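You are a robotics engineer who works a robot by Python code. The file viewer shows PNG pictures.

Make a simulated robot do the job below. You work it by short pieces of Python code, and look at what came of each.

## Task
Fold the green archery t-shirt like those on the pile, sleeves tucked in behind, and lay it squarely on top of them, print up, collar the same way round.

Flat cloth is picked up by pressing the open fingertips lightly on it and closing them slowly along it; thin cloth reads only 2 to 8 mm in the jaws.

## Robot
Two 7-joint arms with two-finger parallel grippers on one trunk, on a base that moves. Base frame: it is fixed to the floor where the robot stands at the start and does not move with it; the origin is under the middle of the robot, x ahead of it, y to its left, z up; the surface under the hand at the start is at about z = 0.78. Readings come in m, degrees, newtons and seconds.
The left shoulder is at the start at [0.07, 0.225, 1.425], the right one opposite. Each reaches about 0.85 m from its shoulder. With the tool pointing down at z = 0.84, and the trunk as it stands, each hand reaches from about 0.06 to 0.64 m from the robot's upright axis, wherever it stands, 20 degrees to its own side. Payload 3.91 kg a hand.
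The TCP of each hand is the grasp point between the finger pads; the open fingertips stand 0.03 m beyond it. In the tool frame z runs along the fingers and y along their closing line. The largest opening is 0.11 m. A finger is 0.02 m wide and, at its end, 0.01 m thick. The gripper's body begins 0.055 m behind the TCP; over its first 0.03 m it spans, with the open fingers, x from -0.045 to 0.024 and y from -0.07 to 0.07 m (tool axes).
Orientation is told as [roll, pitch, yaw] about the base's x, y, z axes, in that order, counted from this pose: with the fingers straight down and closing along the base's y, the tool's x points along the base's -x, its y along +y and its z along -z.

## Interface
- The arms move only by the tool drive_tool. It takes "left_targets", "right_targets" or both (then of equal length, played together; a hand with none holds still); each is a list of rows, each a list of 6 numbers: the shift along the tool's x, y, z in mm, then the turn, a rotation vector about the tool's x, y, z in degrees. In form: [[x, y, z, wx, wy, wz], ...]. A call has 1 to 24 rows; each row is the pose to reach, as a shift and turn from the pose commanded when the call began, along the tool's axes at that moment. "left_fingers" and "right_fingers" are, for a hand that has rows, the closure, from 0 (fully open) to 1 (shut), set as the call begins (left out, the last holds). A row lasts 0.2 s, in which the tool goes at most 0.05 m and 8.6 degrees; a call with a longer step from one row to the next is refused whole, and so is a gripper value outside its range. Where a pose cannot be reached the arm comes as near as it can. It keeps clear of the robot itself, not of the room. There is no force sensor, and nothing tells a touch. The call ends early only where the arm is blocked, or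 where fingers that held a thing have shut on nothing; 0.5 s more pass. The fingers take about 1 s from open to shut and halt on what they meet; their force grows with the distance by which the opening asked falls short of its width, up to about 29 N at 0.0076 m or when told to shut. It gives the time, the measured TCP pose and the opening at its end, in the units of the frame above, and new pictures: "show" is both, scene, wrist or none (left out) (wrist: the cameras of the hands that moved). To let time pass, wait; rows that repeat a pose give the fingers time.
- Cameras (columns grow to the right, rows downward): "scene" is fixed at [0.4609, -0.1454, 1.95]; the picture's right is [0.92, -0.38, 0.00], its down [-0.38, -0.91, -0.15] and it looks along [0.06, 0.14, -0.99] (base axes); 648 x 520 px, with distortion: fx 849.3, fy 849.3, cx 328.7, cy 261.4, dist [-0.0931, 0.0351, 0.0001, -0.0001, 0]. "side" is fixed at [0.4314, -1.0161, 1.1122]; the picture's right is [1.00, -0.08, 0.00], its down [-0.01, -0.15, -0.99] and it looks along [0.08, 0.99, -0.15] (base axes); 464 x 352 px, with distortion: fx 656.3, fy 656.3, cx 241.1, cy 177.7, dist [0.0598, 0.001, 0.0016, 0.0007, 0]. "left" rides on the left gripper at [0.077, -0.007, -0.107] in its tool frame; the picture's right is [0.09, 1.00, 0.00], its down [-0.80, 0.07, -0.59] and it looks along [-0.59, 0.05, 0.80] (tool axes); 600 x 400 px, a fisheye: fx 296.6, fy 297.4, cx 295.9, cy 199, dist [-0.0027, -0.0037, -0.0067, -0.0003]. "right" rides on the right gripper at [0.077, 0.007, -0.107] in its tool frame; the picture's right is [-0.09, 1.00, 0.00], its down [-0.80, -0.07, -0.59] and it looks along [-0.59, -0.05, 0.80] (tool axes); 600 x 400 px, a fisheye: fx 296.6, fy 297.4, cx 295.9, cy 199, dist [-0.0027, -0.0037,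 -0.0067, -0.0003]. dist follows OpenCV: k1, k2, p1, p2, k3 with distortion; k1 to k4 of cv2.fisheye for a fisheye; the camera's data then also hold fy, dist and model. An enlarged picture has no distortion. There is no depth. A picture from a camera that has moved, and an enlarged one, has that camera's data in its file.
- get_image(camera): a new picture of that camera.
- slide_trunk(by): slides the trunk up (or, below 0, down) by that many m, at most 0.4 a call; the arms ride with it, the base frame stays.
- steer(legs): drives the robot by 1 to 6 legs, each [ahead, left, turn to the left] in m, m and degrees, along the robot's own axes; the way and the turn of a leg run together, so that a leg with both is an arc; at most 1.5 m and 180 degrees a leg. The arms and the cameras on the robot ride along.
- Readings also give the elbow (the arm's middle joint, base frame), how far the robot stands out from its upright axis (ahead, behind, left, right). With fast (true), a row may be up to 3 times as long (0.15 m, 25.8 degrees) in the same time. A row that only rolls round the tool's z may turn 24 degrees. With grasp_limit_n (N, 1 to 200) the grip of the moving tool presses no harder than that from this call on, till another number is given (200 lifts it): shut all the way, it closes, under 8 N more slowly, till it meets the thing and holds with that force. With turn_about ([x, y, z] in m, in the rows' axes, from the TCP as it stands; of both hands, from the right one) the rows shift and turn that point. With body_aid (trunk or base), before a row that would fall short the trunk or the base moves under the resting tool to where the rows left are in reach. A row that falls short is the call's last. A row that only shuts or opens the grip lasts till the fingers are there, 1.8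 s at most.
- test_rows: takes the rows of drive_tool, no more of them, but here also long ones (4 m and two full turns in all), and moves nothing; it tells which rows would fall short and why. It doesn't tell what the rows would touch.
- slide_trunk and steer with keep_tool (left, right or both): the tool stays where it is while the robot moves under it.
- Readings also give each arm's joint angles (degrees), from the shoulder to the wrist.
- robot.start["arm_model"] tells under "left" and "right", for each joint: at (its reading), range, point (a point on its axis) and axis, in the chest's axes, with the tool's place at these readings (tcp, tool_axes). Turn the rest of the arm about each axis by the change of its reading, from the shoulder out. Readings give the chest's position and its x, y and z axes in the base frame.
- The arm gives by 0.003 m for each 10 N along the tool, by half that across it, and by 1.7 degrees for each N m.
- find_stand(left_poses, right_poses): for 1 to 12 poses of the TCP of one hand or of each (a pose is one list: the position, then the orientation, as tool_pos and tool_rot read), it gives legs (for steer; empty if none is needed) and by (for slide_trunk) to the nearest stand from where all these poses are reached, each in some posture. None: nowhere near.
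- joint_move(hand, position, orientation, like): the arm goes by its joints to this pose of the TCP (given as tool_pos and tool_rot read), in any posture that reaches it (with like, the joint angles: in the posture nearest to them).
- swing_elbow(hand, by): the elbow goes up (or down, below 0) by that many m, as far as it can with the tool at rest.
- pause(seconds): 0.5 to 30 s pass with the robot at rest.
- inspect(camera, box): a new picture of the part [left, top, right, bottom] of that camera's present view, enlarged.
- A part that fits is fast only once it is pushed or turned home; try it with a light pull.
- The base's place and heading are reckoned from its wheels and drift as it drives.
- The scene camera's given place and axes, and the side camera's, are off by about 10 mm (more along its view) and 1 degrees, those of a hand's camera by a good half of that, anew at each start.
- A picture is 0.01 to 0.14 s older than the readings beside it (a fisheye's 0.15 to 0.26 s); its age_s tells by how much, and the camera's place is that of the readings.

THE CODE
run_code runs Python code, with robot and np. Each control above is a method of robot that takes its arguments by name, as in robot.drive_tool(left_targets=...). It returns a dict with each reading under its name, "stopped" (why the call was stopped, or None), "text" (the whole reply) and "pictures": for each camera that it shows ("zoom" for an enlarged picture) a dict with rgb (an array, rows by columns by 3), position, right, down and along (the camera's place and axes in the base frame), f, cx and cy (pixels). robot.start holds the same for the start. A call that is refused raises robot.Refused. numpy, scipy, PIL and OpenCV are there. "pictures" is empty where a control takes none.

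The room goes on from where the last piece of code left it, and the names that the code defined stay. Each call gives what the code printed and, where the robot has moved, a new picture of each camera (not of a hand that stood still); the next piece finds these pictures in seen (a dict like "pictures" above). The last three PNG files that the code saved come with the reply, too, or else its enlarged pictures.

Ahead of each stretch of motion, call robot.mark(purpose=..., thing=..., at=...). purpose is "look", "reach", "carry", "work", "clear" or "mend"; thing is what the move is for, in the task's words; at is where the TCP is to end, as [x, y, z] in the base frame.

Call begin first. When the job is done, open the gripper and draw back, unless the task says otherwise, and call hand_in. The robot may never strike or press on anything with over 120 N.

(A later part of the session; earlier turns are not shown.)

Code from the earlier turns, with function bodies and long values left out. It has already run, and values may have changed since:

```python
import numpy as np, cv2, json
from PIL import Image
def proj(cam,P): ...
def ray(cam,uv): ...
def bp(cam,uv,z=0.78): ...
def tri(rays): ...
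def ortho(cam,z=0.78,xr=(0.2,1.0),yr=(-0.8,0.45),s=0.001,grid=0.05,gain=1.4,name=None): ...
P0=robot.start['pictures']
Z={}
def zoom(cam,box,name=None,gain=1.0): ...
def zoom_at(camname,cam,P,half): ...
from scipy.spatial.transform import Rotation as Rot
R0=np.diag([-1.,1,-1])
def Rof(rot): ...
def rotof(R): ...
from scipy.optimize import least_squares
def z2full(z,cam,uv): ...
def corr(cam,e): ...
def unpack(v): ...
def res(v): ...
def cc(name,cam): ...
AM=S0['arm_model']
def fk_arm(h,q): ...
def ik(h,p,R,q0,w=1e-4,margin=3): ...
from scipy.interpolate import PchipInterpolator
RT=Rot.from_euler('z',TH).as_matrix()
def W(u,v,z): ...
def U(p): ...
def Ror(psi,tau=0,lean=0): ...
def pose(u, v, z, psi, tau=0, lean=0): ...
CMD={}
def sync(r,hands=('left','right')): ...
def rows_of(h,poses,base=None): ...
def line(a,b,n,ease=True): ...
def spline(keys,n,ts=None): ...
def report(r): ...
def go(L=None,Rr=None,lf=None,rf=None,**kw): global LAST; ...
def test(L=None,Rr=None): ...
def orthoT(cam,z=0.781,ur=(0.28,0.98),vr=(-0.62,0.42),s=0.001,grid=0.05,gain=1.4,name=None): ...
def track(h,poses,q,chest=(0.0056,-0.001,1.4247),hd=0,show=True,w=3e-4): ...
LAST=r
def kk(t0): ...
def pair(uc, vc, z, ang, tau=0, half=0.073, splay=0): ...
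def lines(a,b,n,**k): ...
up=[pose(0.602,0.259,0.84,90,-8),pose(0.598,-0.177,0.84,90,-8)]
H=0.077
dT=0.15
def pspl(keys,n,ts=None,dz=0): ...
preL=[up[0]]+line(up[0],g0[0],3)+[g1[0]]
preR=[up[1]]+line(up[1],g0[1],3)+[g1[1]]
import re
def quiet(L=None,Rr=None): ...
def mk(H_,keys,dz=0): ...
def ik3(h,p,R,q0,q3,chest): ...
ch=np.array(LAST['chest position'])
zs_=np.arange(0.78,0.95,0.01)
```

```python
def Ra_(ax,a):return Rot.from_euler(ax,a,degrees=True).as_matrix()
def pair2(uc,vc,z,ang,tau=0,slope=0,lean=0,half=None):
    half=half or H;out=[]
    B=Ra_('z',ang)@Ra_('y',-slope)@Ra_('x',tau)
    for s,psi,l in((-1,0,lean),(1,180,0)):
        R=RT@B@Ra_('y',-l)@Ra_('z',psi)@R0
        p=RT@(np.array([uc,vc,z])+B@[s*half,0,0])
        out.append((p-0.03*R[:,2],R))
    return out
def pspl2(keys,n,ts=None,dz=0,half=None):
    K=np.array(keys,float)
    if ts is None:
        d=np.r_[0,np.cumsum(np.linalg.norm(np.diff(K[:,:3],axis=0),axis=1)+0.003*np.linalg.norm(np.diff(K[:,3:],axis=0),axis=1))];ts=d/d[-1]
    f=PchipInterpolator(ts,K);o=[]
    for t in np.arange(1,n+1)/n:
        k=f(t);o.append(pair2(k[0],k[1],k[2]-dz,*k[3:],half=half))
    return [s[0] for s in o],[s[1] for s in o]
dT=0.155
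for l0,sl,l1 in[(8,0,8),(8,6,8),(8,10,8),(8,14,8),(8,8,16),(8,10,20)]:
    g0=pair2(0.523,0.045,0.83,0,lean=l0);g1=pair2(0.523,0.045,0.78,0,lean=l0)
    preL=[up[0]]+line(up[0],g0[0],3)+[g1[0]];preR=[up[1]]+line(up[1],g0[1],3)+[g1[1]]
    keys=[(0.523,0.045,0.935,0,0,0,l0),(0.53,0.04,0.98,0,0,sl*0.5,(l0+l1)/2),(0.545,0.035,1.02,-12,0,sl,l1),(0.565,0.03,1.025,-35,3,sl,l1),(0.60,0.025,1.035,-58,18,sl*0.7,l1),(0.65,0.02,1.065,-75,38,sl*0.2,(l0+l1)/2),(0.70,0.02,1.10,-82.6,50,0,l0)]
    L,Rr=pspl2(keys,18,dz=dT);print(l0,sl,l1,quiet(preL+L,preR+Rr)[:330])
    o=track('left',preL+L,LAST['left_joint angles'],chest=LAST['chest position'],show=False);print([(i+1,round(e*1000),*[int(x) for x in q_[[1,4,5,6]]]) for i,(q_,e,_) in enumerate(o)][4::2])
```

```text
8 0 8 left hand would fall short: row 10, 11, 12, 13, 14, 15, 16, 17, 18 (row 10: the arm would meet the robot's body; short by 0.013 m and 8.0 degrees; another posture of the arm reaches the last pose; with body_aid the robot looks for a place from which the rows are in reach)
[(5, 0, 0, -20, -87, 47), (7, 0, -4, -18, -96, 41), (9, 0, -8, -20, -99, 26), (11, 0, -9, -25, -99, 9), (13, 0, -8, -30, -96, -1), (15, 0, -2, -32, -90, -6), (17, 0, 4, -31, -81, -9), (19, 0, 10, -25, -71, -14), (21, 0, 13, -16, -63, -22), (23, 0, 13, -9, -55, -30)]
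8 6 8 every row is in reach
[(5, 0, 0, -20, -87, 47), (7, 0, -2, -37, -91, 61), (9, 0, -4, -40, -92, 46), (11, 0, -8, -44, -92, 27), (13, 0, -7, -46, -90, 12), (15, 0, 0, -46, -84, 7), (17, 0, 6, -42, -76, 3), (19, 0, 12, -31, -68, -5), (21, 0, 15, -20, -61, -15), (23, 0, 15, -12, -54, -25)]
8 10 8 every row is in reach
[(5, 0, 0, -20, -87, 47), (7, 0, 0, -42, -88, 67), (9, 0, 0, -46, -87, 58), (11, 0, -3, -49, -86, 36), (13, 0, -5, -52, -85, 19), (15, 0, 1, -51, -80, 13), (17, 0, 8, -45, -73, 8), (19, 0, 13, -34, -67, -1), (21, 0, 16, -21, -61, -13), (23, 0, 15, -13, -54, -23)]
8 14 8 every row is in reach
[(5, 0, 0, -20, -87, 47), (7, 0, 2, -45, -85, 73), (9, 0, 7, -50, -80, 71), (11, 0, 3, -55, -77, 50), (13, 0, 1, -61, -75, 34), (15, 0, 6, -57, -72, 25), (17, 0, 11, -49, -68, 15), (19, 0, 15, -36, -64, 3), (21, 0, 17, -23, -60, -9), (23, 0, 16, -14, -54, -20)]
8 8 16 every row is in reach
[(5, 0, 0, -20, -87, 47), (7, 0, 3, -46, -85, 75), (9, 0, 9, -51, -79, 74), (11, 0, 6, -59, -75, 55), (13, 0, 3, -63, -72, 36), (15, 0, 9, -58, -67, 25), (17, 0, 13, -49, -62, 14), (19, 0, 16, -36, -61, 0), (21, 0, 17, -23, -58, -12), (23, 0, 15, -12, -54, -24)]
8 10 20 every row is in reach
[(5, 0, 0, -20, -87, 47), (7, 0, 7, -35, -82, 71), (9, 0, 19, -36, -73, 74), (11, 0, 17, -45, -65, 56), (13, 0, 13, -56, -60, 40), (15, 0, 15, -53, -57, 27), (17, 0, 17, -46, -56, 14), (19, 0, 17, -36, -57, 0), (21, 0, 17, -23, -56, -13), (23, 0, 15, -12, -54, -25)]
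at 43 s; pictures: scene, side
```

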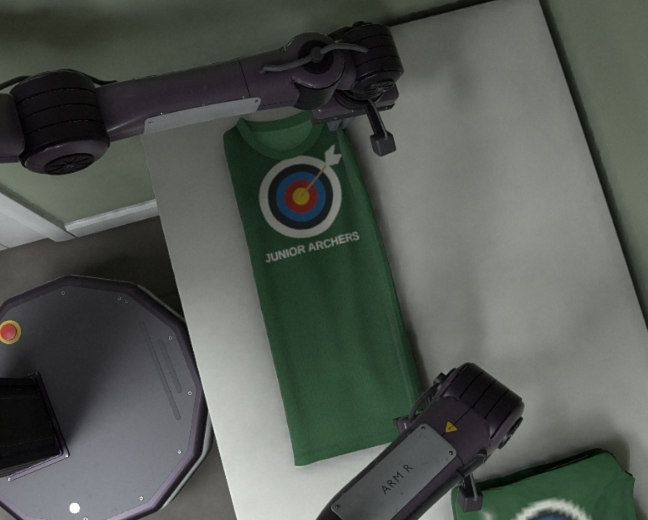

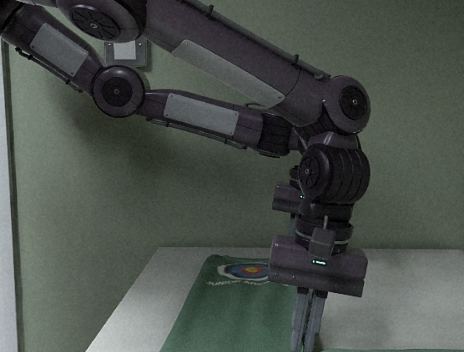

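```python
def rel(P,ub,vb,hd,dz):
    Rb=Ra_('z',-hd);b=W(ub,vb,0);b0=np.array([-0.0023,-0.0005,0])
    return [(Rb@(p-b)+b0-[0,0,dz],Rb@R) for p,R in P]
l0,sl,l1=5,9,10
g0=pair2(0.523,0.045,0.83,0,lean=l0);g1=pair2(0.523,0.045,0.78,0,lean=l0)
preL=[up[0]]+line(up[0],g0[0],2)+[g1[0]];preR=[up[1]]+line(up[1],g0[1],2)+[g1[1]]
ckeys=[(0.523,0.045,0.935,0,0,0,l0),(0.53,0.04,0.98,0,0,sl*0.5,(l0+l1)/2),(0.545,0.035,1.02,-12,0,sl,l1),(0.565,0.03,1.025,-35,3,sl,l1),(0.60,0.03,1.035,-58,18,sl*0.7,l1),(0.65,0.04,1.065,-75,38,sl*0.2,(l0+l1)/2),(0.70,0.06,1.10,-82.6,50,0,l0)]
L,Rr=pspl2(ckeys,13,dz=dT);print(quiet(preL+L,preR+Rr))
for ub,vb,hd in[(0.03,-0.375,-7.4),(0.03,-0.40,-7.4),(0.02,-0.42,-7.4),(0.03,-0.42,0),(0.03,-0.36,-15)]:
  for tau in(50,60):
    ks=[(0.825,-0.375,1.075,-90,tau,0,l0),(0.80,-0.375,1.035,-90,tau,0,l0),(0.72,-0.375,0.95,-90,tau+2,0,l0),(0.66,-0.375,0.89,-90,60,0,l0),(0.62,-0.375,0.853,-90,62,0,l0),(0.56,-0.375,0.89,-90,62,0,l0)]
    pp=[pair2(*k) for k in ks]
    L2=rel([s[0] for s in pp],ub,vb,hd,dT);R2=rel([s[1] for s in pp],ub,vb,hd,dT)
    print(ub,vb,hd,tau,quiet(preL+L+L2,preR+Rr+R2)[:250])
    for h,P in(('left',preL+L+L2),('right',preR+Rr+R2)):
        o=track(h,P,LAST[h+'_joint angles'],chest=LAST['chest position'],show=False);print('   ',h,[(round(e*1000),int(q_[1]),int(q_[3])) for q_,e,_ in o][-6:])
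```

```text
every row is in reach
0.03 -0.375 -7.4 50 every row is in reach
    left [(0, 11, 50), (0, 14, 54), (0, 20, 63), (0, 18, 59), (0, 15, 53), (0, 25, 74)]
    right [(0, 12, 48), (0, 14, 52), (0, 19, 62), (0, 16, 57), (0, 13, 51), (0, 22, 72)]
0.03 -0.375 -7.4 60 every row is in reach
    left [(0, 14, 55), (0, 15, 56), (0, 18, 60), (0, 18, 59), (0, 15, 53), (0, 25, 74)]
    right [(0, 15, 53), (0, 16, 55), (0, 17, 58), (0, 16, 57), (0, 13, 51), (0, 22, 72)]
0.03 -0.4 -7.4 50 every row is in reach
    left [(0, 13, 53), (0, 16, 56), (0, 22, 65), (0, 21, 61), (0, 18, 56), (0, 28, 76)]
    right [(0, 8, 45), (0, 10, 49), (0, 15, 59), (0, 13, 55), (0, 9, 48), (0, 18, 69)]
0.03 -0.4 -7.4 60 every row is in reach
    left [(0, 16, 57), (0, 18, 58), (0, 21, 62), (0, 21, 61), (0, 18, 56), (0, 28, 76)]
    right [(0, 11, 50), (0, 12, 52), (0, 13, 56), (0, 13, 55), (0, 9, 48), (0, 18, 69)]
0.02 -0.42 -7.4 50 every row is in reach
    left [(0, 14, 50), (0, 16, 53), (0, 23, 63), (0, 22, 60), (0, 20, 55), (0, 30, 76)]
    right [(0, 2, 37), (0, 4, 41), (0, 11, 54), (0, 8, 49), (0, 5, 43), (0, 14, 66)]
0.02 -0.42 -7.4 60 every row is in reach
    left [(0, 17, 54), (0, 19, 56), (0, 22, 60), (0, 22, 60), (0, 20, 55), (0, 30, 76)]
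    right [(0, 5, 43), (0, 6, 45), (0, 9, 50), (0, 8, 50), (0, 5, 43), (0, 14, 66)]
0.03 -0.42 0 50 left hand would fall short: row 18 (row 18: the arm is stretched; short by 0.078 m and 258.0 degrees; another posture of the arm reaches the last pose; with body_aid the robot looks for a place from which the rows are in reach)
    left [(0, 1, 40), (0, 4, 44), (0, 13, 57), (0, 13, 55), (0, 12, 50), (0, 24, 74)]
    right [(0, 19, 55), (0, 20, 58), (0, 23, 66), (0, 19, 60), (0, 14, 53), (0, 21, 71)]
0.03 -0.42 0 60 left hand would fall short: row 18 (row 18: the arm is stretched; short by 0.077 m and 257.0 degrees; another posture of the arm reaches the last pose; with body_aid the robot looks for a place from which the rows are in reach)
    left [(0, 7, 45), (0, 9, 48), (0, 14, 54), (0, 15, 55), (0, 13, 50), (0, 25, 73)]
    right [(0, 21, 60), (0, 21, 60), (0, 21, 62), (0, 19, 60), (0, 14, 53), (0, 20, 72)]
0.03 -0.36 -15 50 every row is in reach
    left [(0, 20, 61), (0, 22, 64), (0, 27, 70), (0, 23, 64), (0, 20, 58), (0, 28, 77)]
    right [(0, -1, 33), (0, 1, 38), (0, 9, 53), (0, 9, 50), (0, 6, 45), (0, 17, 68)]
0.03 -0.36 -15 60 every row is in reach
    left [(0, 22, 64), (0, 24, 65), (0, 25, 67), (0, 24, 64), (0, 20, 58), (0, 28, 77)]
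    right [(0, 2, 40), (0, 4, 43), (0, 8, 50), (0, 9, 50), (0, 6, 45), (0, 17, 68)]
at 43 s; pictures: scene, side
```

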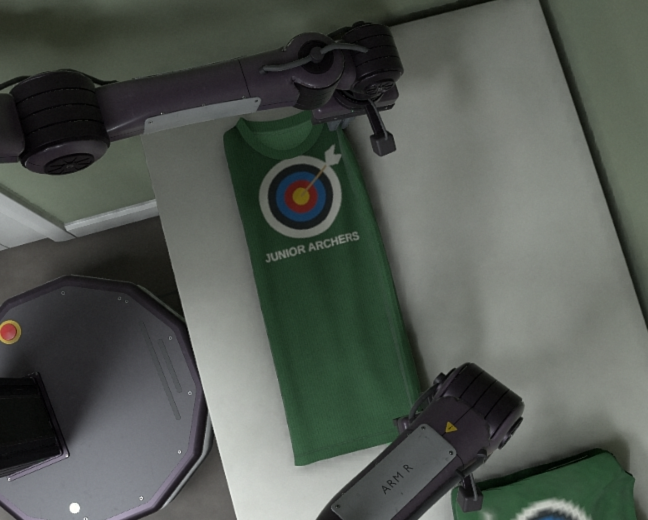

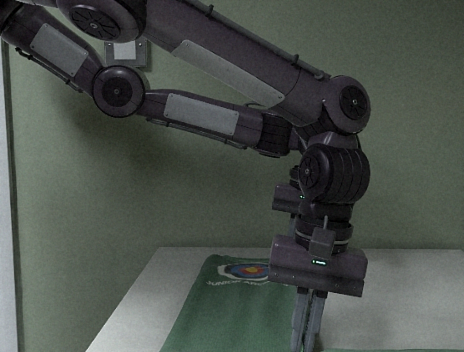

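```python
g0=pair2(0.522,0.045,0.828,0,lean=l0,half=0.076)
upL=[pose(0.600,0.259,0.812,90,-10),pose(0.602,0.257,0.832,90,-9)];upR=[pose(0.596,-0.177,0.812,90,-10),pose(0.598,-0.175,0.832,90,-9)]
def arc(P,h):
    n=len(P);return [(p+[0,0,h*np.sin(np.pi*(i+1)/n)],R) for i,(p,R) in enumerate(P)]
L=arc(line(upL[-1],g0[0],14),0.012);Rr=arc(line(upR[-1],g0[1],14),0.012)
t_=test(upL+L,upR+Rr)
if 'every row' in t_['text']:
    robot.mark(purpose='clear',thing='green archery t-shirt, far fold',at=[float(x) for x in upL[-1][0]])
    r=go([CMD['left']],[CMD['right']],lf=0.8,rf=0.8)
    r=go(upL,upR)
    robot.mark(purpose='reach',thing='green archery t-shirt, half line',at=[float(x) for x in g1[0][0]])
    r=go(L,Rr,lf=0.455,rf=0.455,show='wrist')
    zs=zoom('scene',[160,60,580,490]);orthoT(cc('scene',zs),z=0.787,ur=(0.3,0.75),vr=(-0.3,0.4),s=0.0007,name='o1.png')
    orthoT(cc('left',r['pictures']['left']),z=0.787,ur=(0.3,0.75),vr=(-0.3,0.4),s=0.0007,name='o2.png',gain=1.8)
    orthoT(cc('right',r['pictures']['right']),z=0.787,ur=(0.3,0.75),vr=(-0.3,0.4),s=0.0007,name='o3.png',gain=1.8)
```

```text
every row is in reach
t 44.1 stopped None out [0.71, 0.26, 0.28, 0.38] chest [0.007, -0.0006, 1.2844]
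left tip [0.5973 0.2584 0.7946] err mm [ 0.2 -0.7 -0.4] deg 0.1 open 0.0216 q [49.3, -3.5, -3.7, 29.5, -0.8, -88.5, 88.3] elb [0.31, 0.205, 1.104]
right tip [ 0.5943 -0.1776  0.7937] err mm [ 1.1 -0.7 -1.2] deg 0.4 open 0.0216 q [78.2, 18.2, -117.9, 39.7, -68.4, 21.1, 33.6] elb [0.353, -0.302, 1.216]
t 45.7 stopped None out [0.71, 0.26, 0.28, 0.4] chest [0.007, -0.0007, 1.2844]
left tip [0.6026 0.2554 0.8322] err mm [ 0.4 -1.5  0.2] deg 0.2 open 0.0216 q [46.8, -3.6, -3.6, 39.7, -0.4, -95.2, 88.0] elb [0.302, 0.205, 1.094]
right tip [ 0.5981 -0.175   0.8313] err mm [ 0.1  0.1 -0.7] deg 0.3 open 0.0216 q [82.8, 21.8, -115.4, 47.1, -71.6, 18.5, 35.4] elb [0.352, -0.32, 1.24]
t 49.6 stopped None out [0.7, 0.26, 0.29, 0.29] chest [0.0057, -0.0001, 1.2843]
left tip [0.4462 0.0445 0.8268] err mm [ 0.1 -0.4 -1.2] deg 0.4 open 0.0594 q [8.8, -7.6, -25.3, 90.6, -34.1, -98.1, 52.0] elb [0.133, 0.177, 0.9941]
right tip [0.5991 0.045  0.8269] err mm [ 1.1 -0.2 -1.1] deg 0.1 open 0.0596 q [83.9, -7.8, -129.2, 37.7, -59.1, 24.9, -27.7] elb [0.362, -0.169, 1.24]
at 50 s; pictures: scene, right, left, side, o1.png, o2.png, o3.png
```

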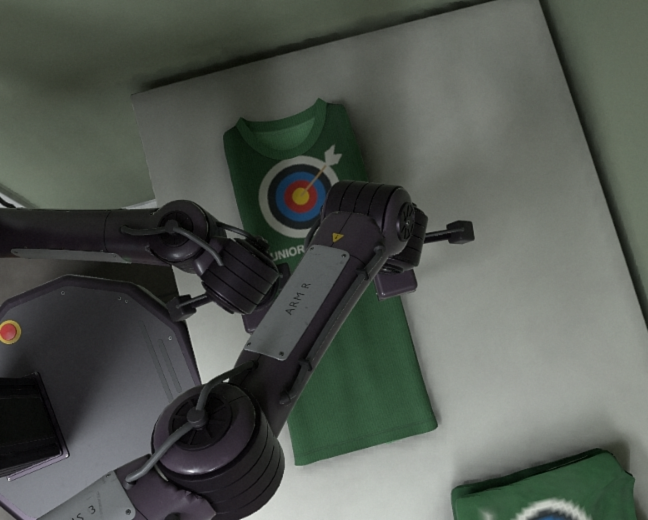

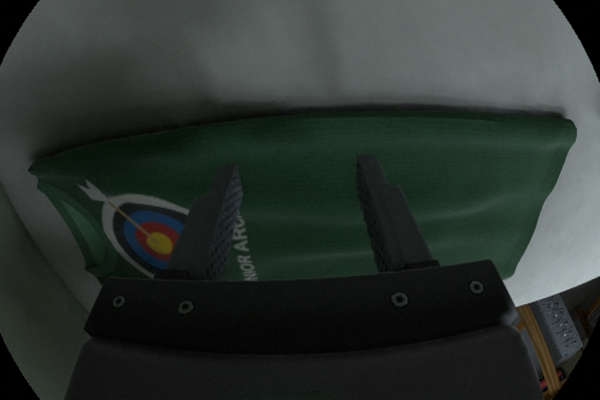

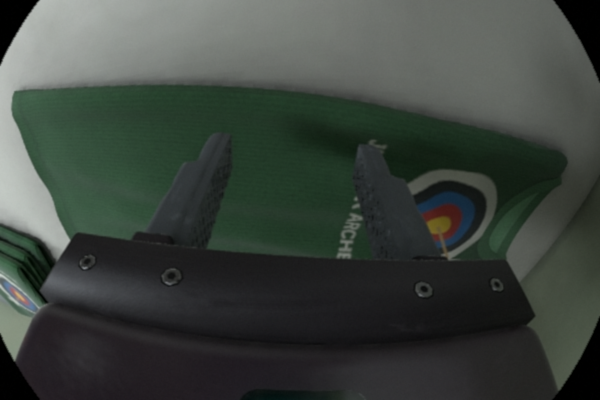

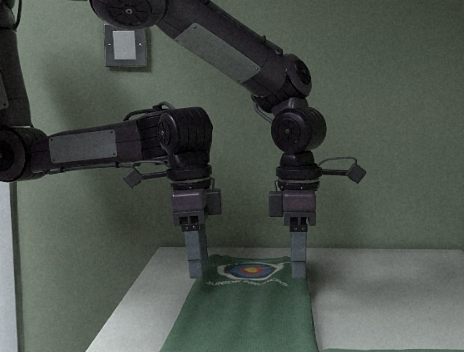

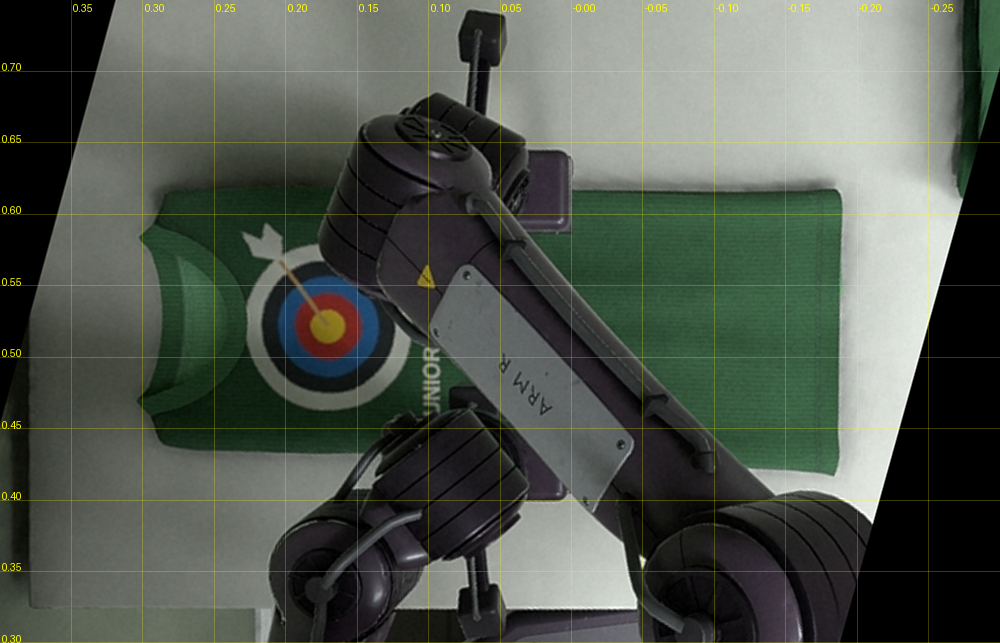

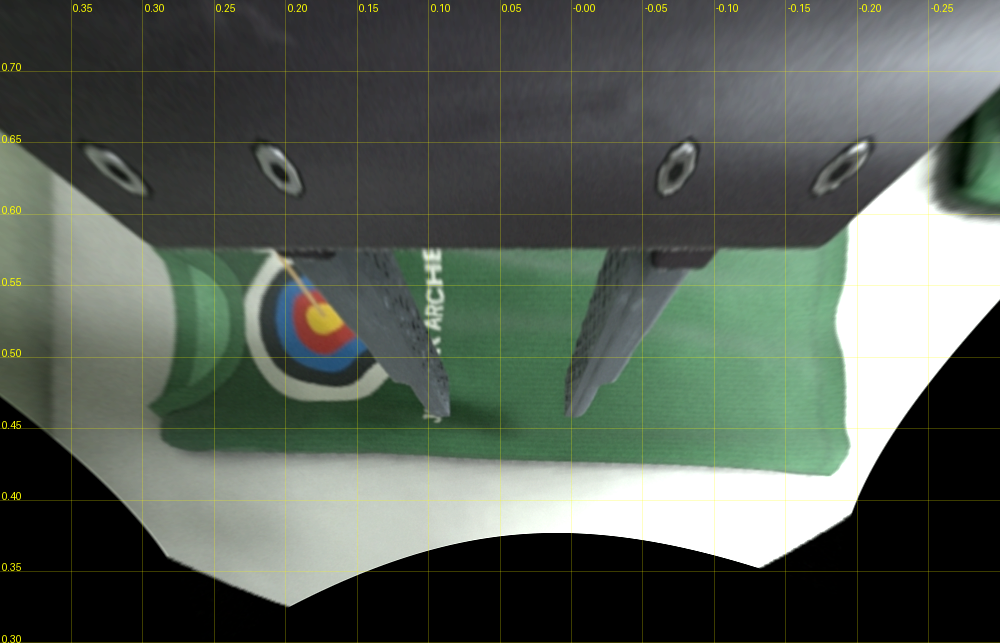

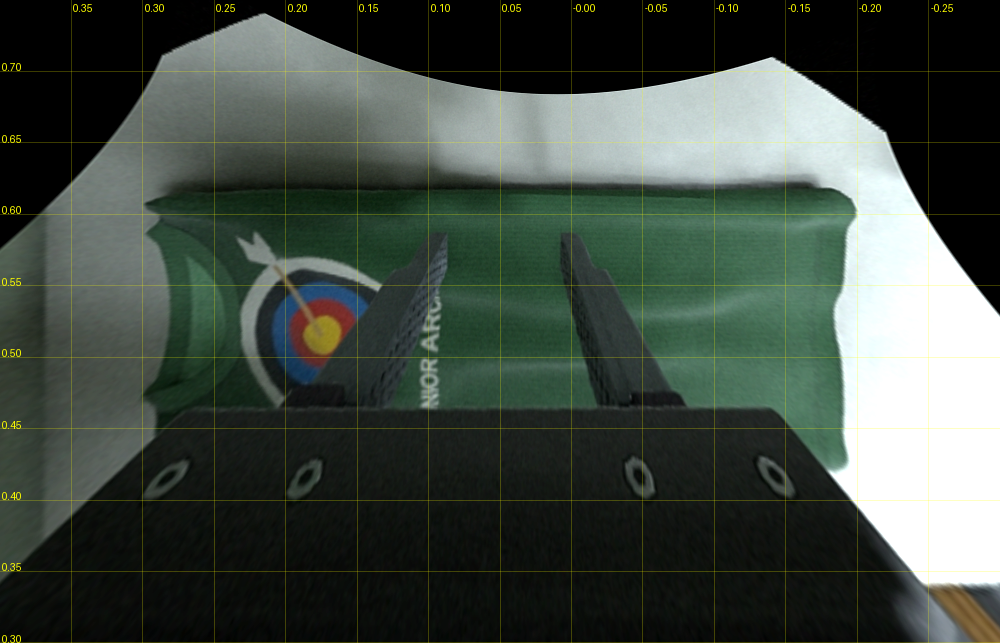

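```python
zq=zoom('right',[470,250,600,400],'r1',3.0)
c=cc('right',seen['right'])
for uv in[(530,305),(560,300),(580,345),(555,365),(545,390),(590,290)]:
    print(uv,[U(bp(c,uv,z)).round(2) for z in(0.0,0.4,0.75)])
H=0.071
g1=pair2(0.523,0.045,0.782,-1,lean=l0)
ckeys=[(0.523,0.045,0.937,-1,0,0,l0),(0.53,0.04,0.98,-1,0,sl*0.5,(l0+l1)/2),(0.545,0.035,1.02,-12,0,sl,l1),(0.565,0.03,1.025,-35,3,sl,l1),(0.60,0.03,1.035,-58,18,sl*0.7,l1),(0.65,0.04,1.065,-75,38,sl*0.2,(l0+l1)/2),(0.70,0.06,1.10,-82.6,50,0,l0)]
L,Rr=pspl2(ckeys,20,dz=dT);print(quiet([g1[0]]+L,[g1[1]]+Rr))
```

```text
(530, 305) [array([-1.28, -1.77,  0.  ]), array([-0.46, -1.02,  0.4 ]), array([ 0.26, -0.35,  0.75])]
(560, 300) [array([-1.4 , -2.29, -0.  ]), array([-0.53, -1.32,  0.4 ]), array([ 0.23, -0.47,  0.75])]
(580, 345) [array([-4.1, -5.3,  0. ]), array([-2.1 , -3.07,  0.4 ]), array([-0.35, -1.12,  0.75])]
(555, 365) [array([-4.82, -5.05,  0.  ]), array([-2.52, -2.92,  0.4 ]), array([-0.51, -1.06,  0.75])]
(545, 390) [array([-9.74, -8.62,  0.  ]), array([-5.39, -5.  ,  0.4 ]), array([-1.57, -1.83,  0.75])]
(590, 290) [array([-1.47, -2.93,  0.  ]), array([-0.57, -1.69,  0.4 ]), array([ 0.22, -0.6 ,  0.75])]
every row is in reach
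at 50 s; pictures: scene, side, r1.png
```

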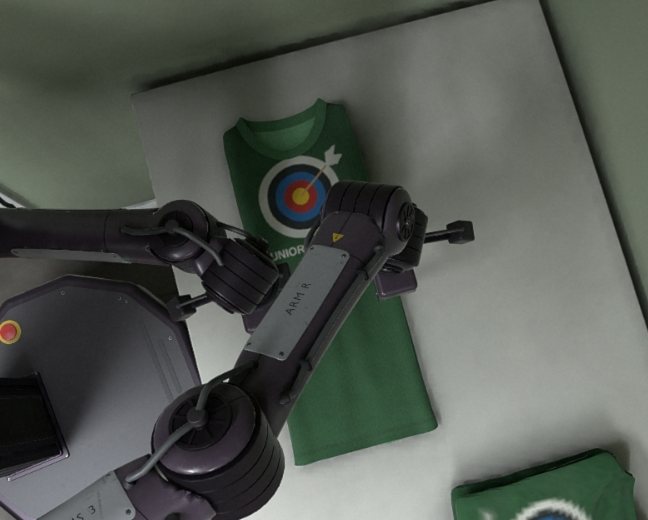

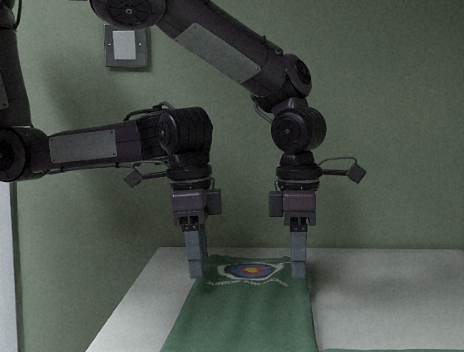

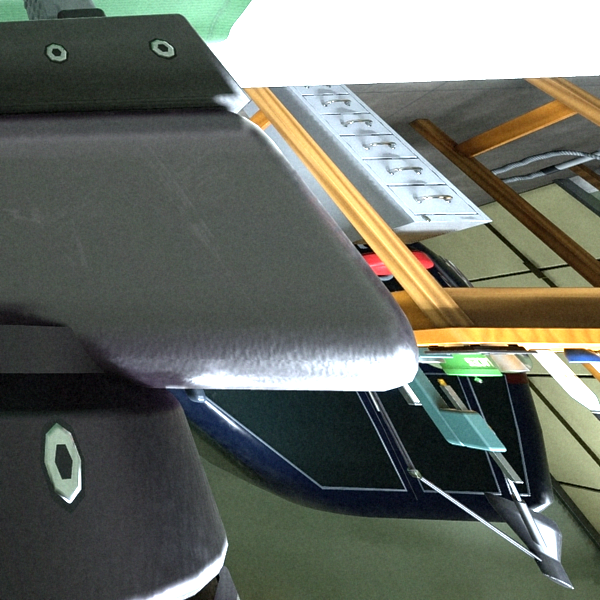

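```python
c=cc('right',Z['r1'])
for nm,uv,zz_ in[('foot',(418,122),0),('near leg at table edge',(258,88),0),('near leg at table edge',(258,88),0.2),('leg right',(540,80),0),('leg right',(540,80),0.2),('near leg top',(450,320),0.68),('top edge',(450,340),0.75),('top edge',(590,340),0.75)]:
    o,d=ray(c,uv);print(nm,U(bp(c,uv,zz_)).round(2),U(d).round(3))
```

```text
foot [-1.76 -2.93  0.  ] [-0.617 -0.749 -0.241]
near leg at table edge [-1.25 -1.67  0.  ] [-0.701 -0.622 -0.348]
near leg at table edge [-0.84 -1.31  0.2 ] [-0.701 -0.622 -0.348]
leg right [-1.26 -3.17  0.  ] [-0.501 -0.83  -0.247]
leg right [-0.85 -2.5   0.2 ] [-0.501 -0.83  -0.247]
near leg top [-4.72 -4.72  0.68] [-0.749 -0.661 -0.038]
top edge [-6.69 -6.25  0.75] [-0.76  -0.649 -0.021]
top edge [-6.2  -7.43  0.75] [-0.677 -0.736 -0.02 ]
at 50 s; pictures: none, as the robot has not moved
```

```python
g1=pair2(0.523,0.045,0.7805,-1,lean=l0)
L=line(CMD['left'],g1[0],5);Rr=line(CMD['right'],g1[1],5)
t_=test(L,Rr)
if 'every row' in t_['text']:r=go(L,Rr)
```

```text
every row is in reach
t 51.2 stopped None out [0.7, 0.26, 0.28, 0.29] chest [0.0024, 0.0002, 1.2846]
left tip [0.4518 0.046  0.784 ] err mm [-0.3 -0.1  3.5] deg 0.3 open 0.0594 q [11.4, -4.2, -28.4, 82.9, -32.5, -89.9, 52.6] elb [0.1459, 0.193, 0.996]
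right tip [0.5963 0.0443 0.7841] err mm [2.1 0.2 3.6] deg 0.5 open 0.0594 q [76.2, -12.8, -134.7, 26.0, -55.5, 28.0, -28.0] elb [0.348, -0.145, 1.202]
at 51 s; pictures: scene, right, left, side
```

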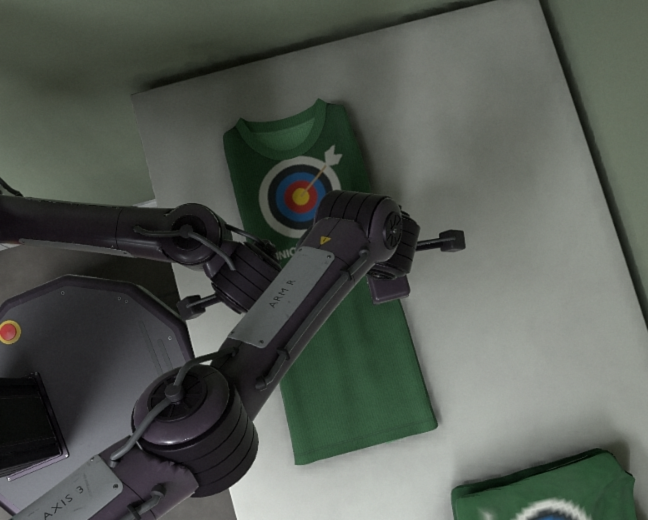

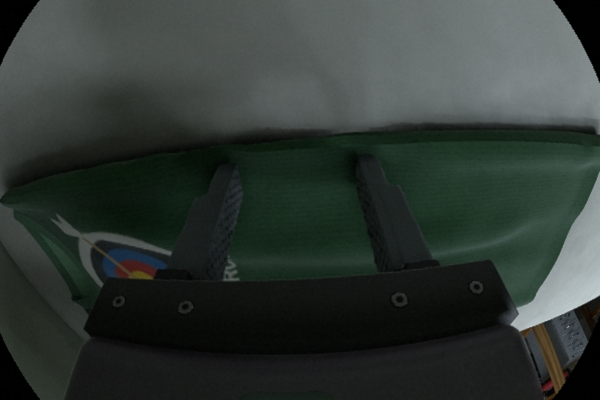

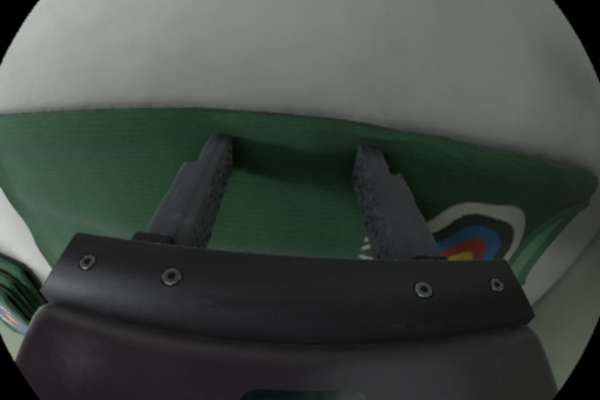

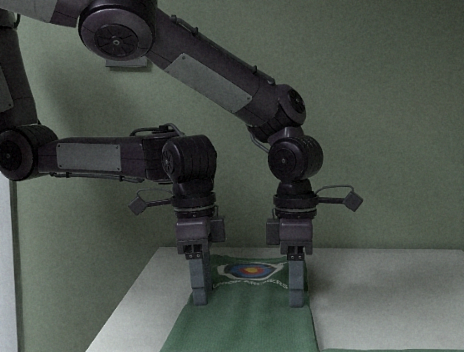

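```python
robot.mark(purpose='work',thing='green archery t-shirt, pinch the half line',at=[float(x) for x in CMD['left'][0]])
g2=pair2(0.523,0.045,0.781,-1,lean=l0)
r=go([g2[0]],[g2[1]],lf=1,rf=1,grasp_limit_n=28)
zoom('right',[200,70,400,270],'r1',3.5);zoom('left',[190,60,390,260],'l1',2.5)
zs=zoom('scene',[160,60,580,490]);orthoT(cc('scene',zs),z=0.787,ur=(0.3,0.75),vr=(-0.3,0.4),s=0.0007,name='o1.png')
```

```text
t 56.3 stopped None out [0.7, 0.26, 0.28, 0.29] chest [0.0033, -0.0, 1.2843]
left tip [0.4528 0.0457 0.7843] err mm [ 0.6 -0.5  3.3] deg 0.3 open 0.0081 q [11.4, -4.1, -28.6, 83.1, -32.4, -89.9, 52.7] elb [0.146, 0.194, 0.995]
right tip [0.5968 0.0437 0.7842] err mm [ 2.6 -0.4  3.2] deg 0.6 open 0.0077 q [76.2, -12.8, -134.5, 26.0, -55.9, 27.9, -28.1] elb [0.348, -0.145, 1.202]
at 56 s; pictures: scene, right, left, side, r1.png, l1.png, o1.png
```

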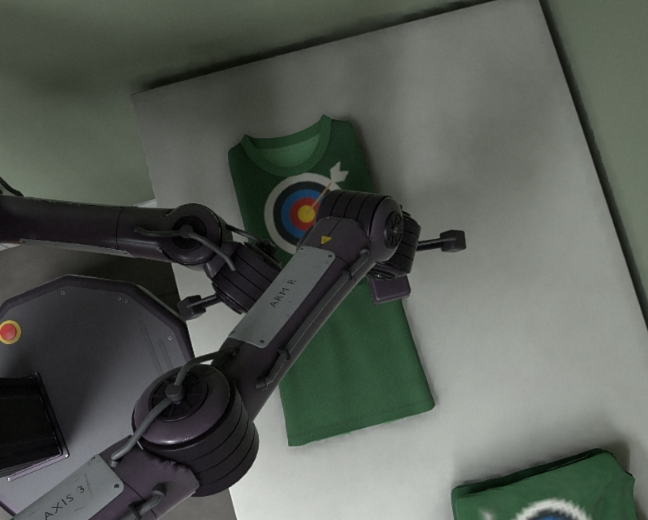

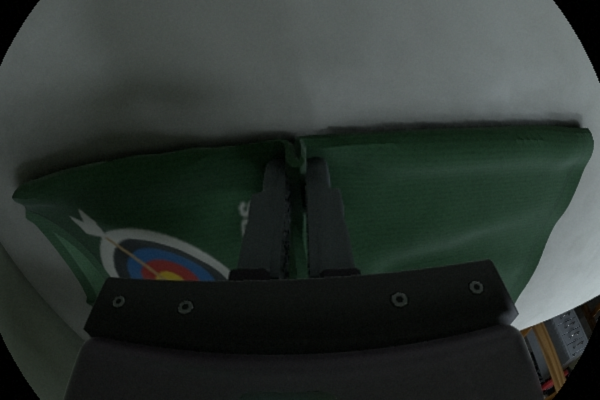

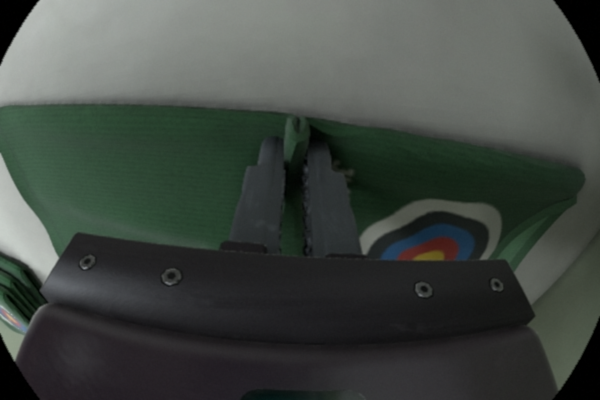

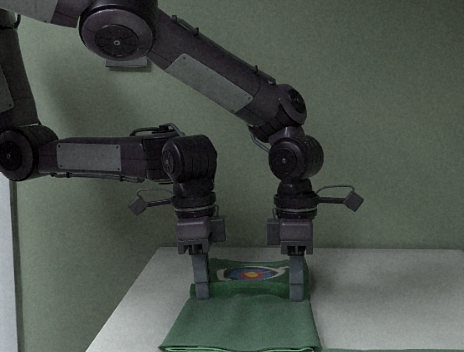

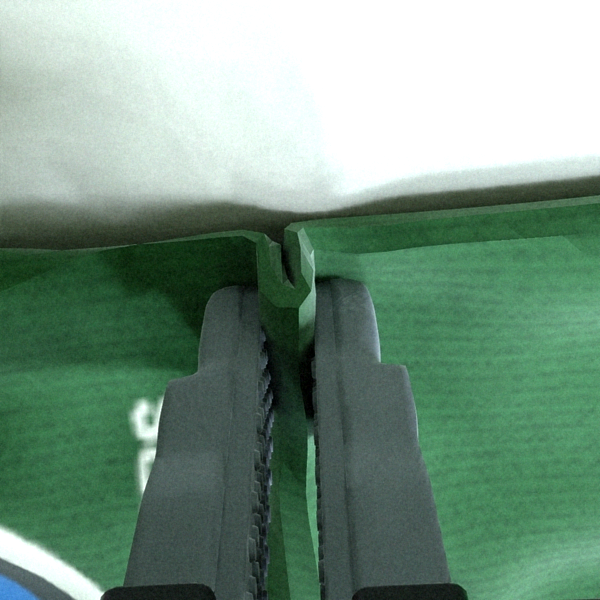

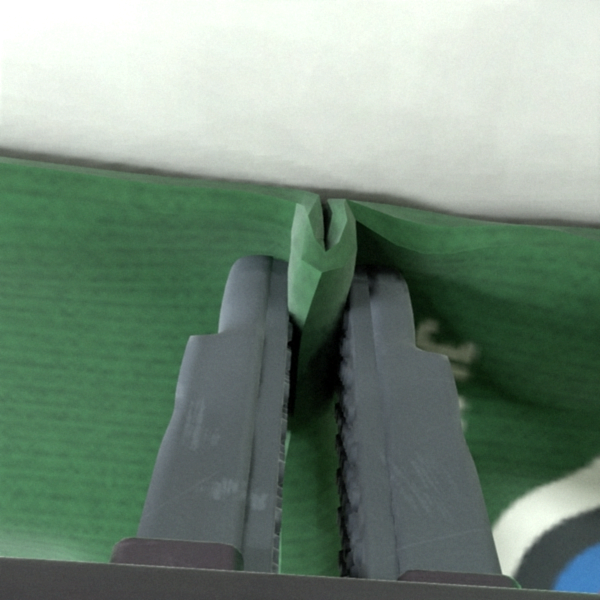

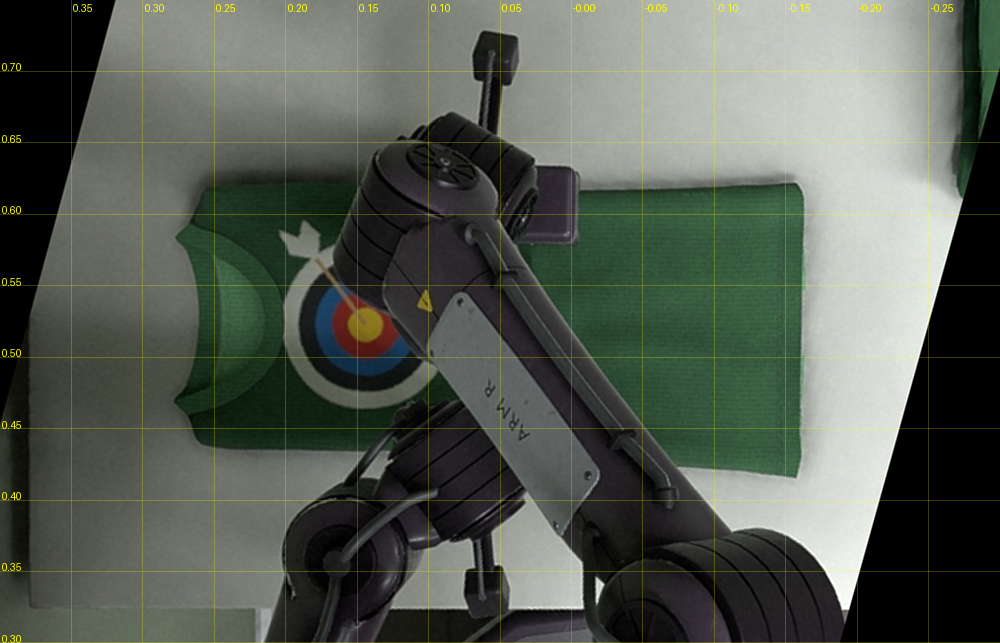

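```python
print(LAST['trunk travel left (down, up)'])
robot.mark(purpose='work',thing='green archery t-shirt, fold it in half',at=[float(x) for x in CMD['left'][0]+[0,0,0.155]])
r=robot.slide_trunk(by=0.155);LAST=r
for h in CMD:CMD[h]=(CMD[h][0]+[0,0,0.155],CMD[h][1])
report(r);print(r['trunk travel left (down, up)'])
zoom('side',[130,170,360,352],'s1',2.0)
```

```text
[-0.78, 0.16]
t 58.7 stopped None out [0.7, 0.26, 0.28, 0.29] chest [0.0066, 0.0003, 1.4398]
left tip [0.4526 0.0469 0.9348] err mm [ 0.7  0.6 -1.2] deg 0.1 open 0.0077 q [11.2, -3.8, -29.0, 82.9, -31.8, -89.5, 52.5] elb [0.145, 0.195, 1.15]
right tip [0.5965 0.0448 0.9333] err mm [ 2.5  0.8 -2.7] deg 0.4 open 0.0077 q [75.1, -13.3, -134.1, 24.5, -56.2, 27.6, -29.0] elb [0.345, -0.142, 1.352]
[-0.935, 0.005]
at 59 s; pictures: scene, right, left, side, s1.png
```

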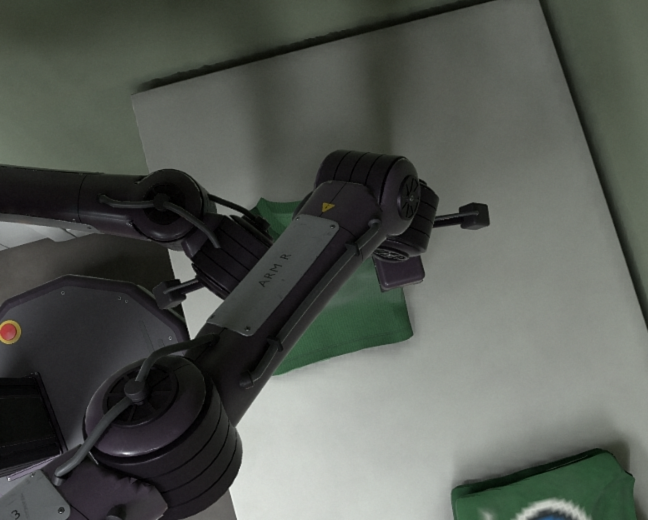

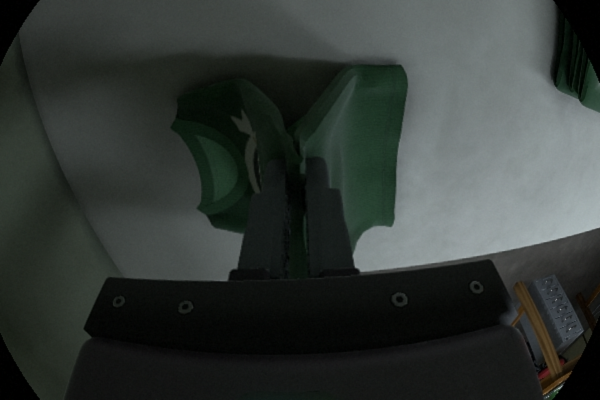

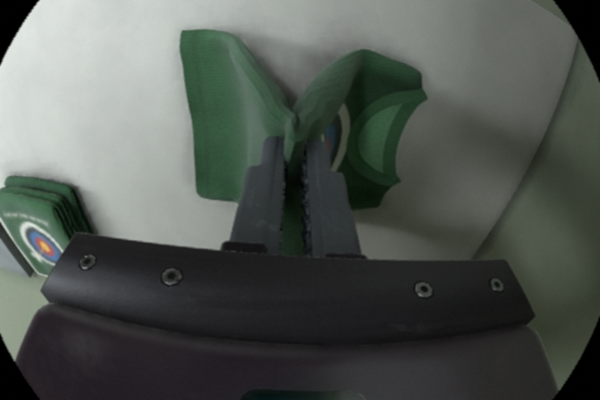

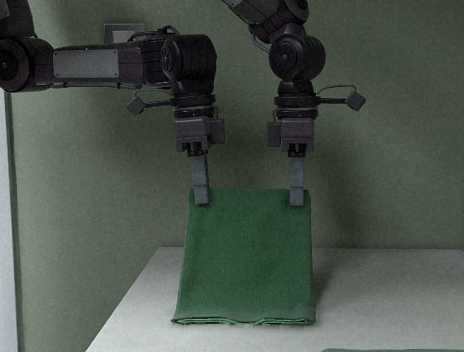

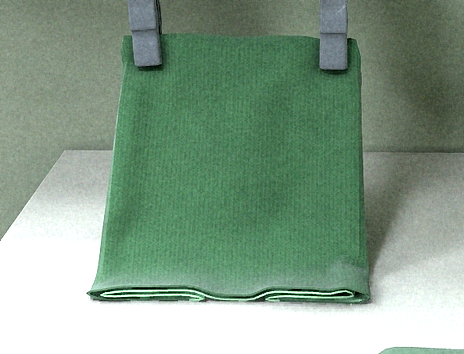

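```python
H=0.0723
ckeys=[(0.523,0.045,0.936,-1,0,0,l0),(0.528,0.042,0.985,-1,0,sl*0.5,(l0+l1)/2),(0.543,0.038,1.025,-12,0,sl,l1),(0.565,0.038,1.032,-35,3,sl,l1),(0.60,0.045,1.042,-58,16,sl*0.7,l1),(0.65,0.062,1.07,-75,34,sl*0.2,(l0+l1)/2),(0.71,0.088,1.105,-82.6,48,0,l0)]
L,Rr=pspl2(ckeys,24);t_=test(L,Rr)
o=track('left',L,LAST['left_joint angles'],chest=LAST['chest position'],show=False);print(max(U(e)[1] for _,_,e in o))
if 'every row' in t_['text']:
    robot.mark(purpose='carry',thing='folded green archery t-shirt, to the pile',at=[float(x) for x in L[-1][0]])
    r=go(L,Rr)
    zoom('side',[260,60,464,330],'s1',2.0);zoom('left',[180,20,420,260],'l1',2.2);zoom('right',[180,20,420,260],'r1',2.2)
```

```text
every row is in reach
0.34083607213183736
t 63.7 stopped stopped in row 21 (left hand): the arm was blocked; the commanded pose is now the measured one out [0.68, 0.26, 0.37, 0.42] chest [0.007, -0.0006, 1.4391]
left tip [0.6307 0.1296 1.0661] err mm [-68.  -20.9 -34.3] deg 15.9 open 0.0073 q [36.5, 15.6, -39.2, 83.6, -43.8, -65.3, -0.6] elb [0.256, 0.293, 1.214]
right tip [ 0.669  -0.0093  1.0719] err mm [-47.6 -20.4 -28.4] deg 15.8 open 0.0073 q [85.0, 27.1, -104.5, 81.2, -48.2, -27.0, 40.0] elb [0.344, -0.344, 1.41]
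time_s: 63.7
left_tool_pos: [0.6252, 0.0498, 1.0907]
left_tool_rot: [34.0, -8.2, -86.5]
left_opening: 0.0073
left_joint angles: [36.5, 15.6, -39.2, 83.6, -43.8, -65.3, -0.6]
left_elbow: [0.256, 0.293, 1.214]
right_tool_pos: [0.6455, -0.0969, 1.0967]
right_tool_rot: [-34.1, 1.5, 97.5]
right_opening: 0.0073
right_joint angles: [85.0, 27.1, -104.5, 81.2, -48.2, -27.0, 40.0]
right_elbow: [0.344, -0.344, 1.41]
left joints allow a turn about the tool's z of: [260.0, -160.0]
right joints allow a turn about the tool's z of: [280.0, -240.0]
trunk travel left (down, up): [-0.934, 0.006]
robot x, y, heading: [-0.0023, -0.0005, -0.0]
stands out: [0.68, 0.26, 0.37, 0.42]
chest position: [0.007, -0.0006, 1.4391]
chest axes: [[1.0, 0.0, -0.0049], [0.0, 1.0, 0.0004], [0.0049, -0.0004, 1.0]]
stopped in row 21 (left hand): the arm was blocked; the commanded pose is now the measured one
at 64 s; pictures: scene, right, left, side, s1.png, l1.png, r1.png
```

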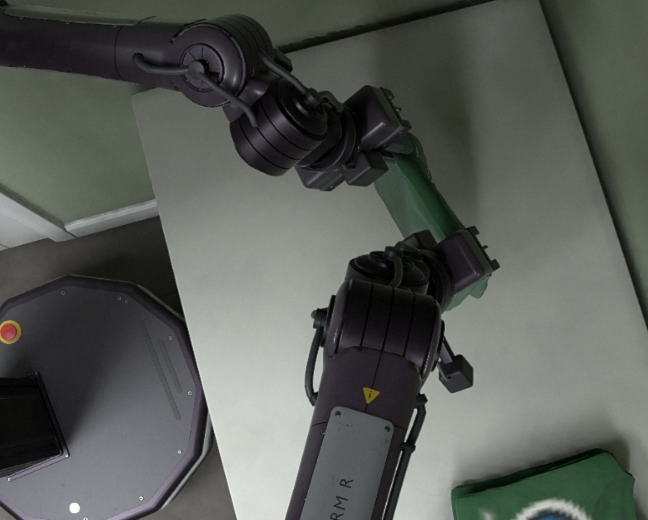

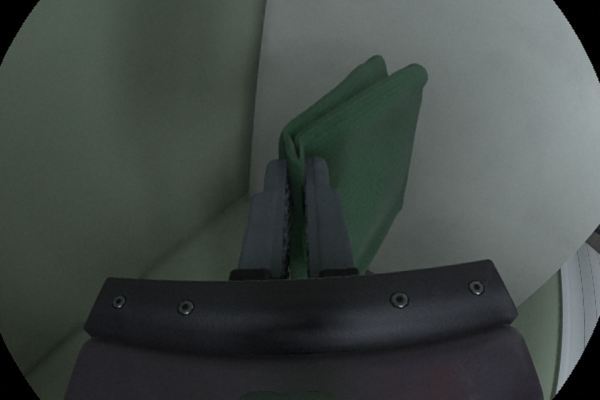

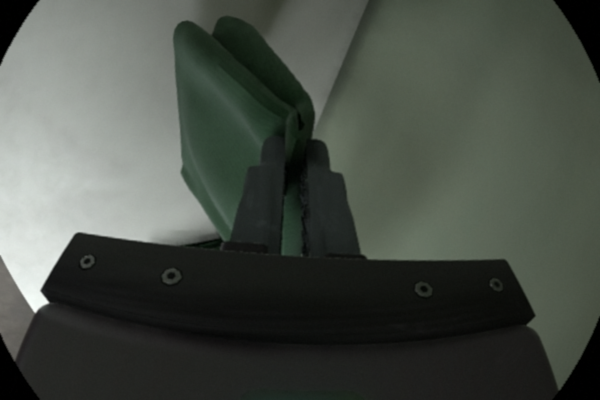

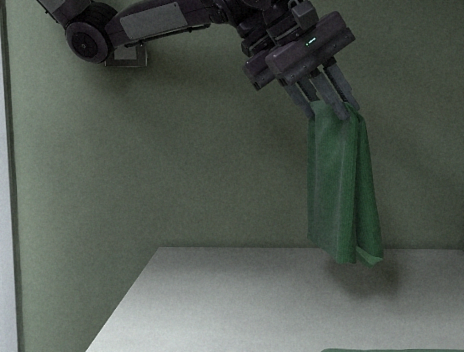

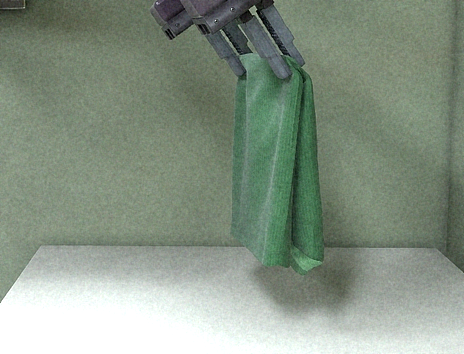

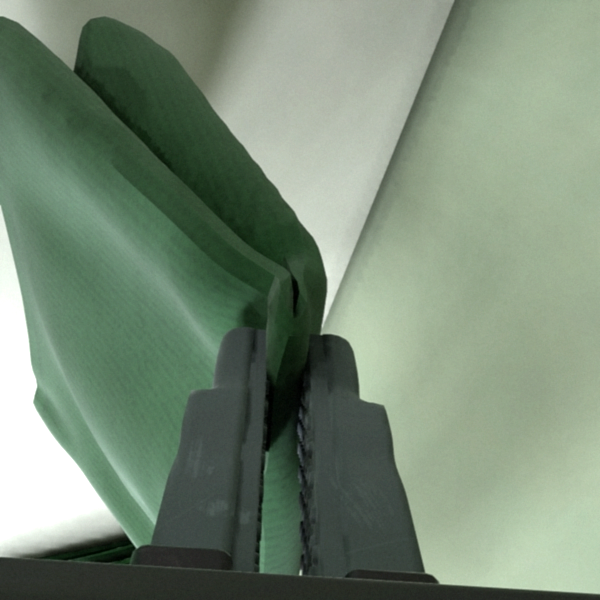

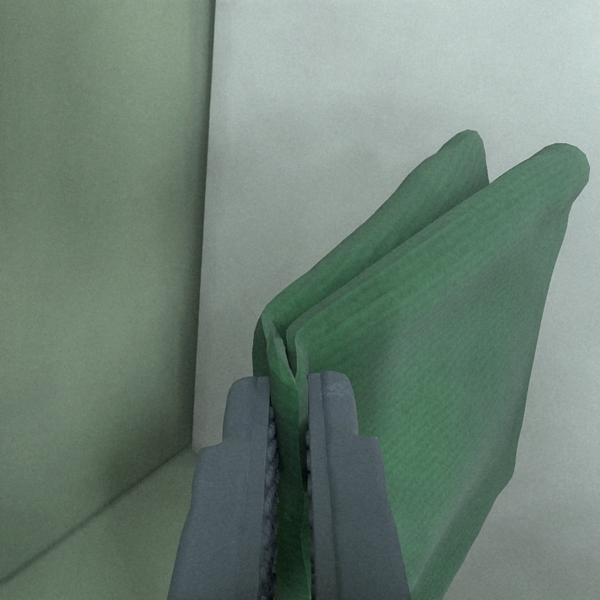

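```python
sync(LAST)
cs=cc('side',seen['side'])
for uv in[(104,24),(148,67),(125,45)]:
    o,d=ray(cs,uv);o=U(o);d=U(d);print(o+d*(0.385-o[1])/d[1])
print('elbow',U(LAST['left_elbow']))
z=zoom('side',[55,0,175,90],'s1',2.5)
a=np.array(Image.fromarray(P0['side']['rgb'][0:90,55:175]).resize((480,360),Image.BICUBIC));b=np.array(Image.fromarray(seen['side']['rgb'][0:90,55:175]).resize((480,360),Image.BICUBIC))
Image.fromarray(np.clip(np.hstack([a,b])*2.2,0,255).astype(np.uint8)).save('cmp.png')
zoom('scene',[0,0,200,130],'c1',2.0)
```

```text
[0.2219 0.385  1.233 ]
[0.3079 0.385  1.1485]
[0.2627 0.385  1.1919]
elbow [0.2161 0.3235 1.214 ]
at 66 s; pictures: s1.png, cmp.png, c1.png
```

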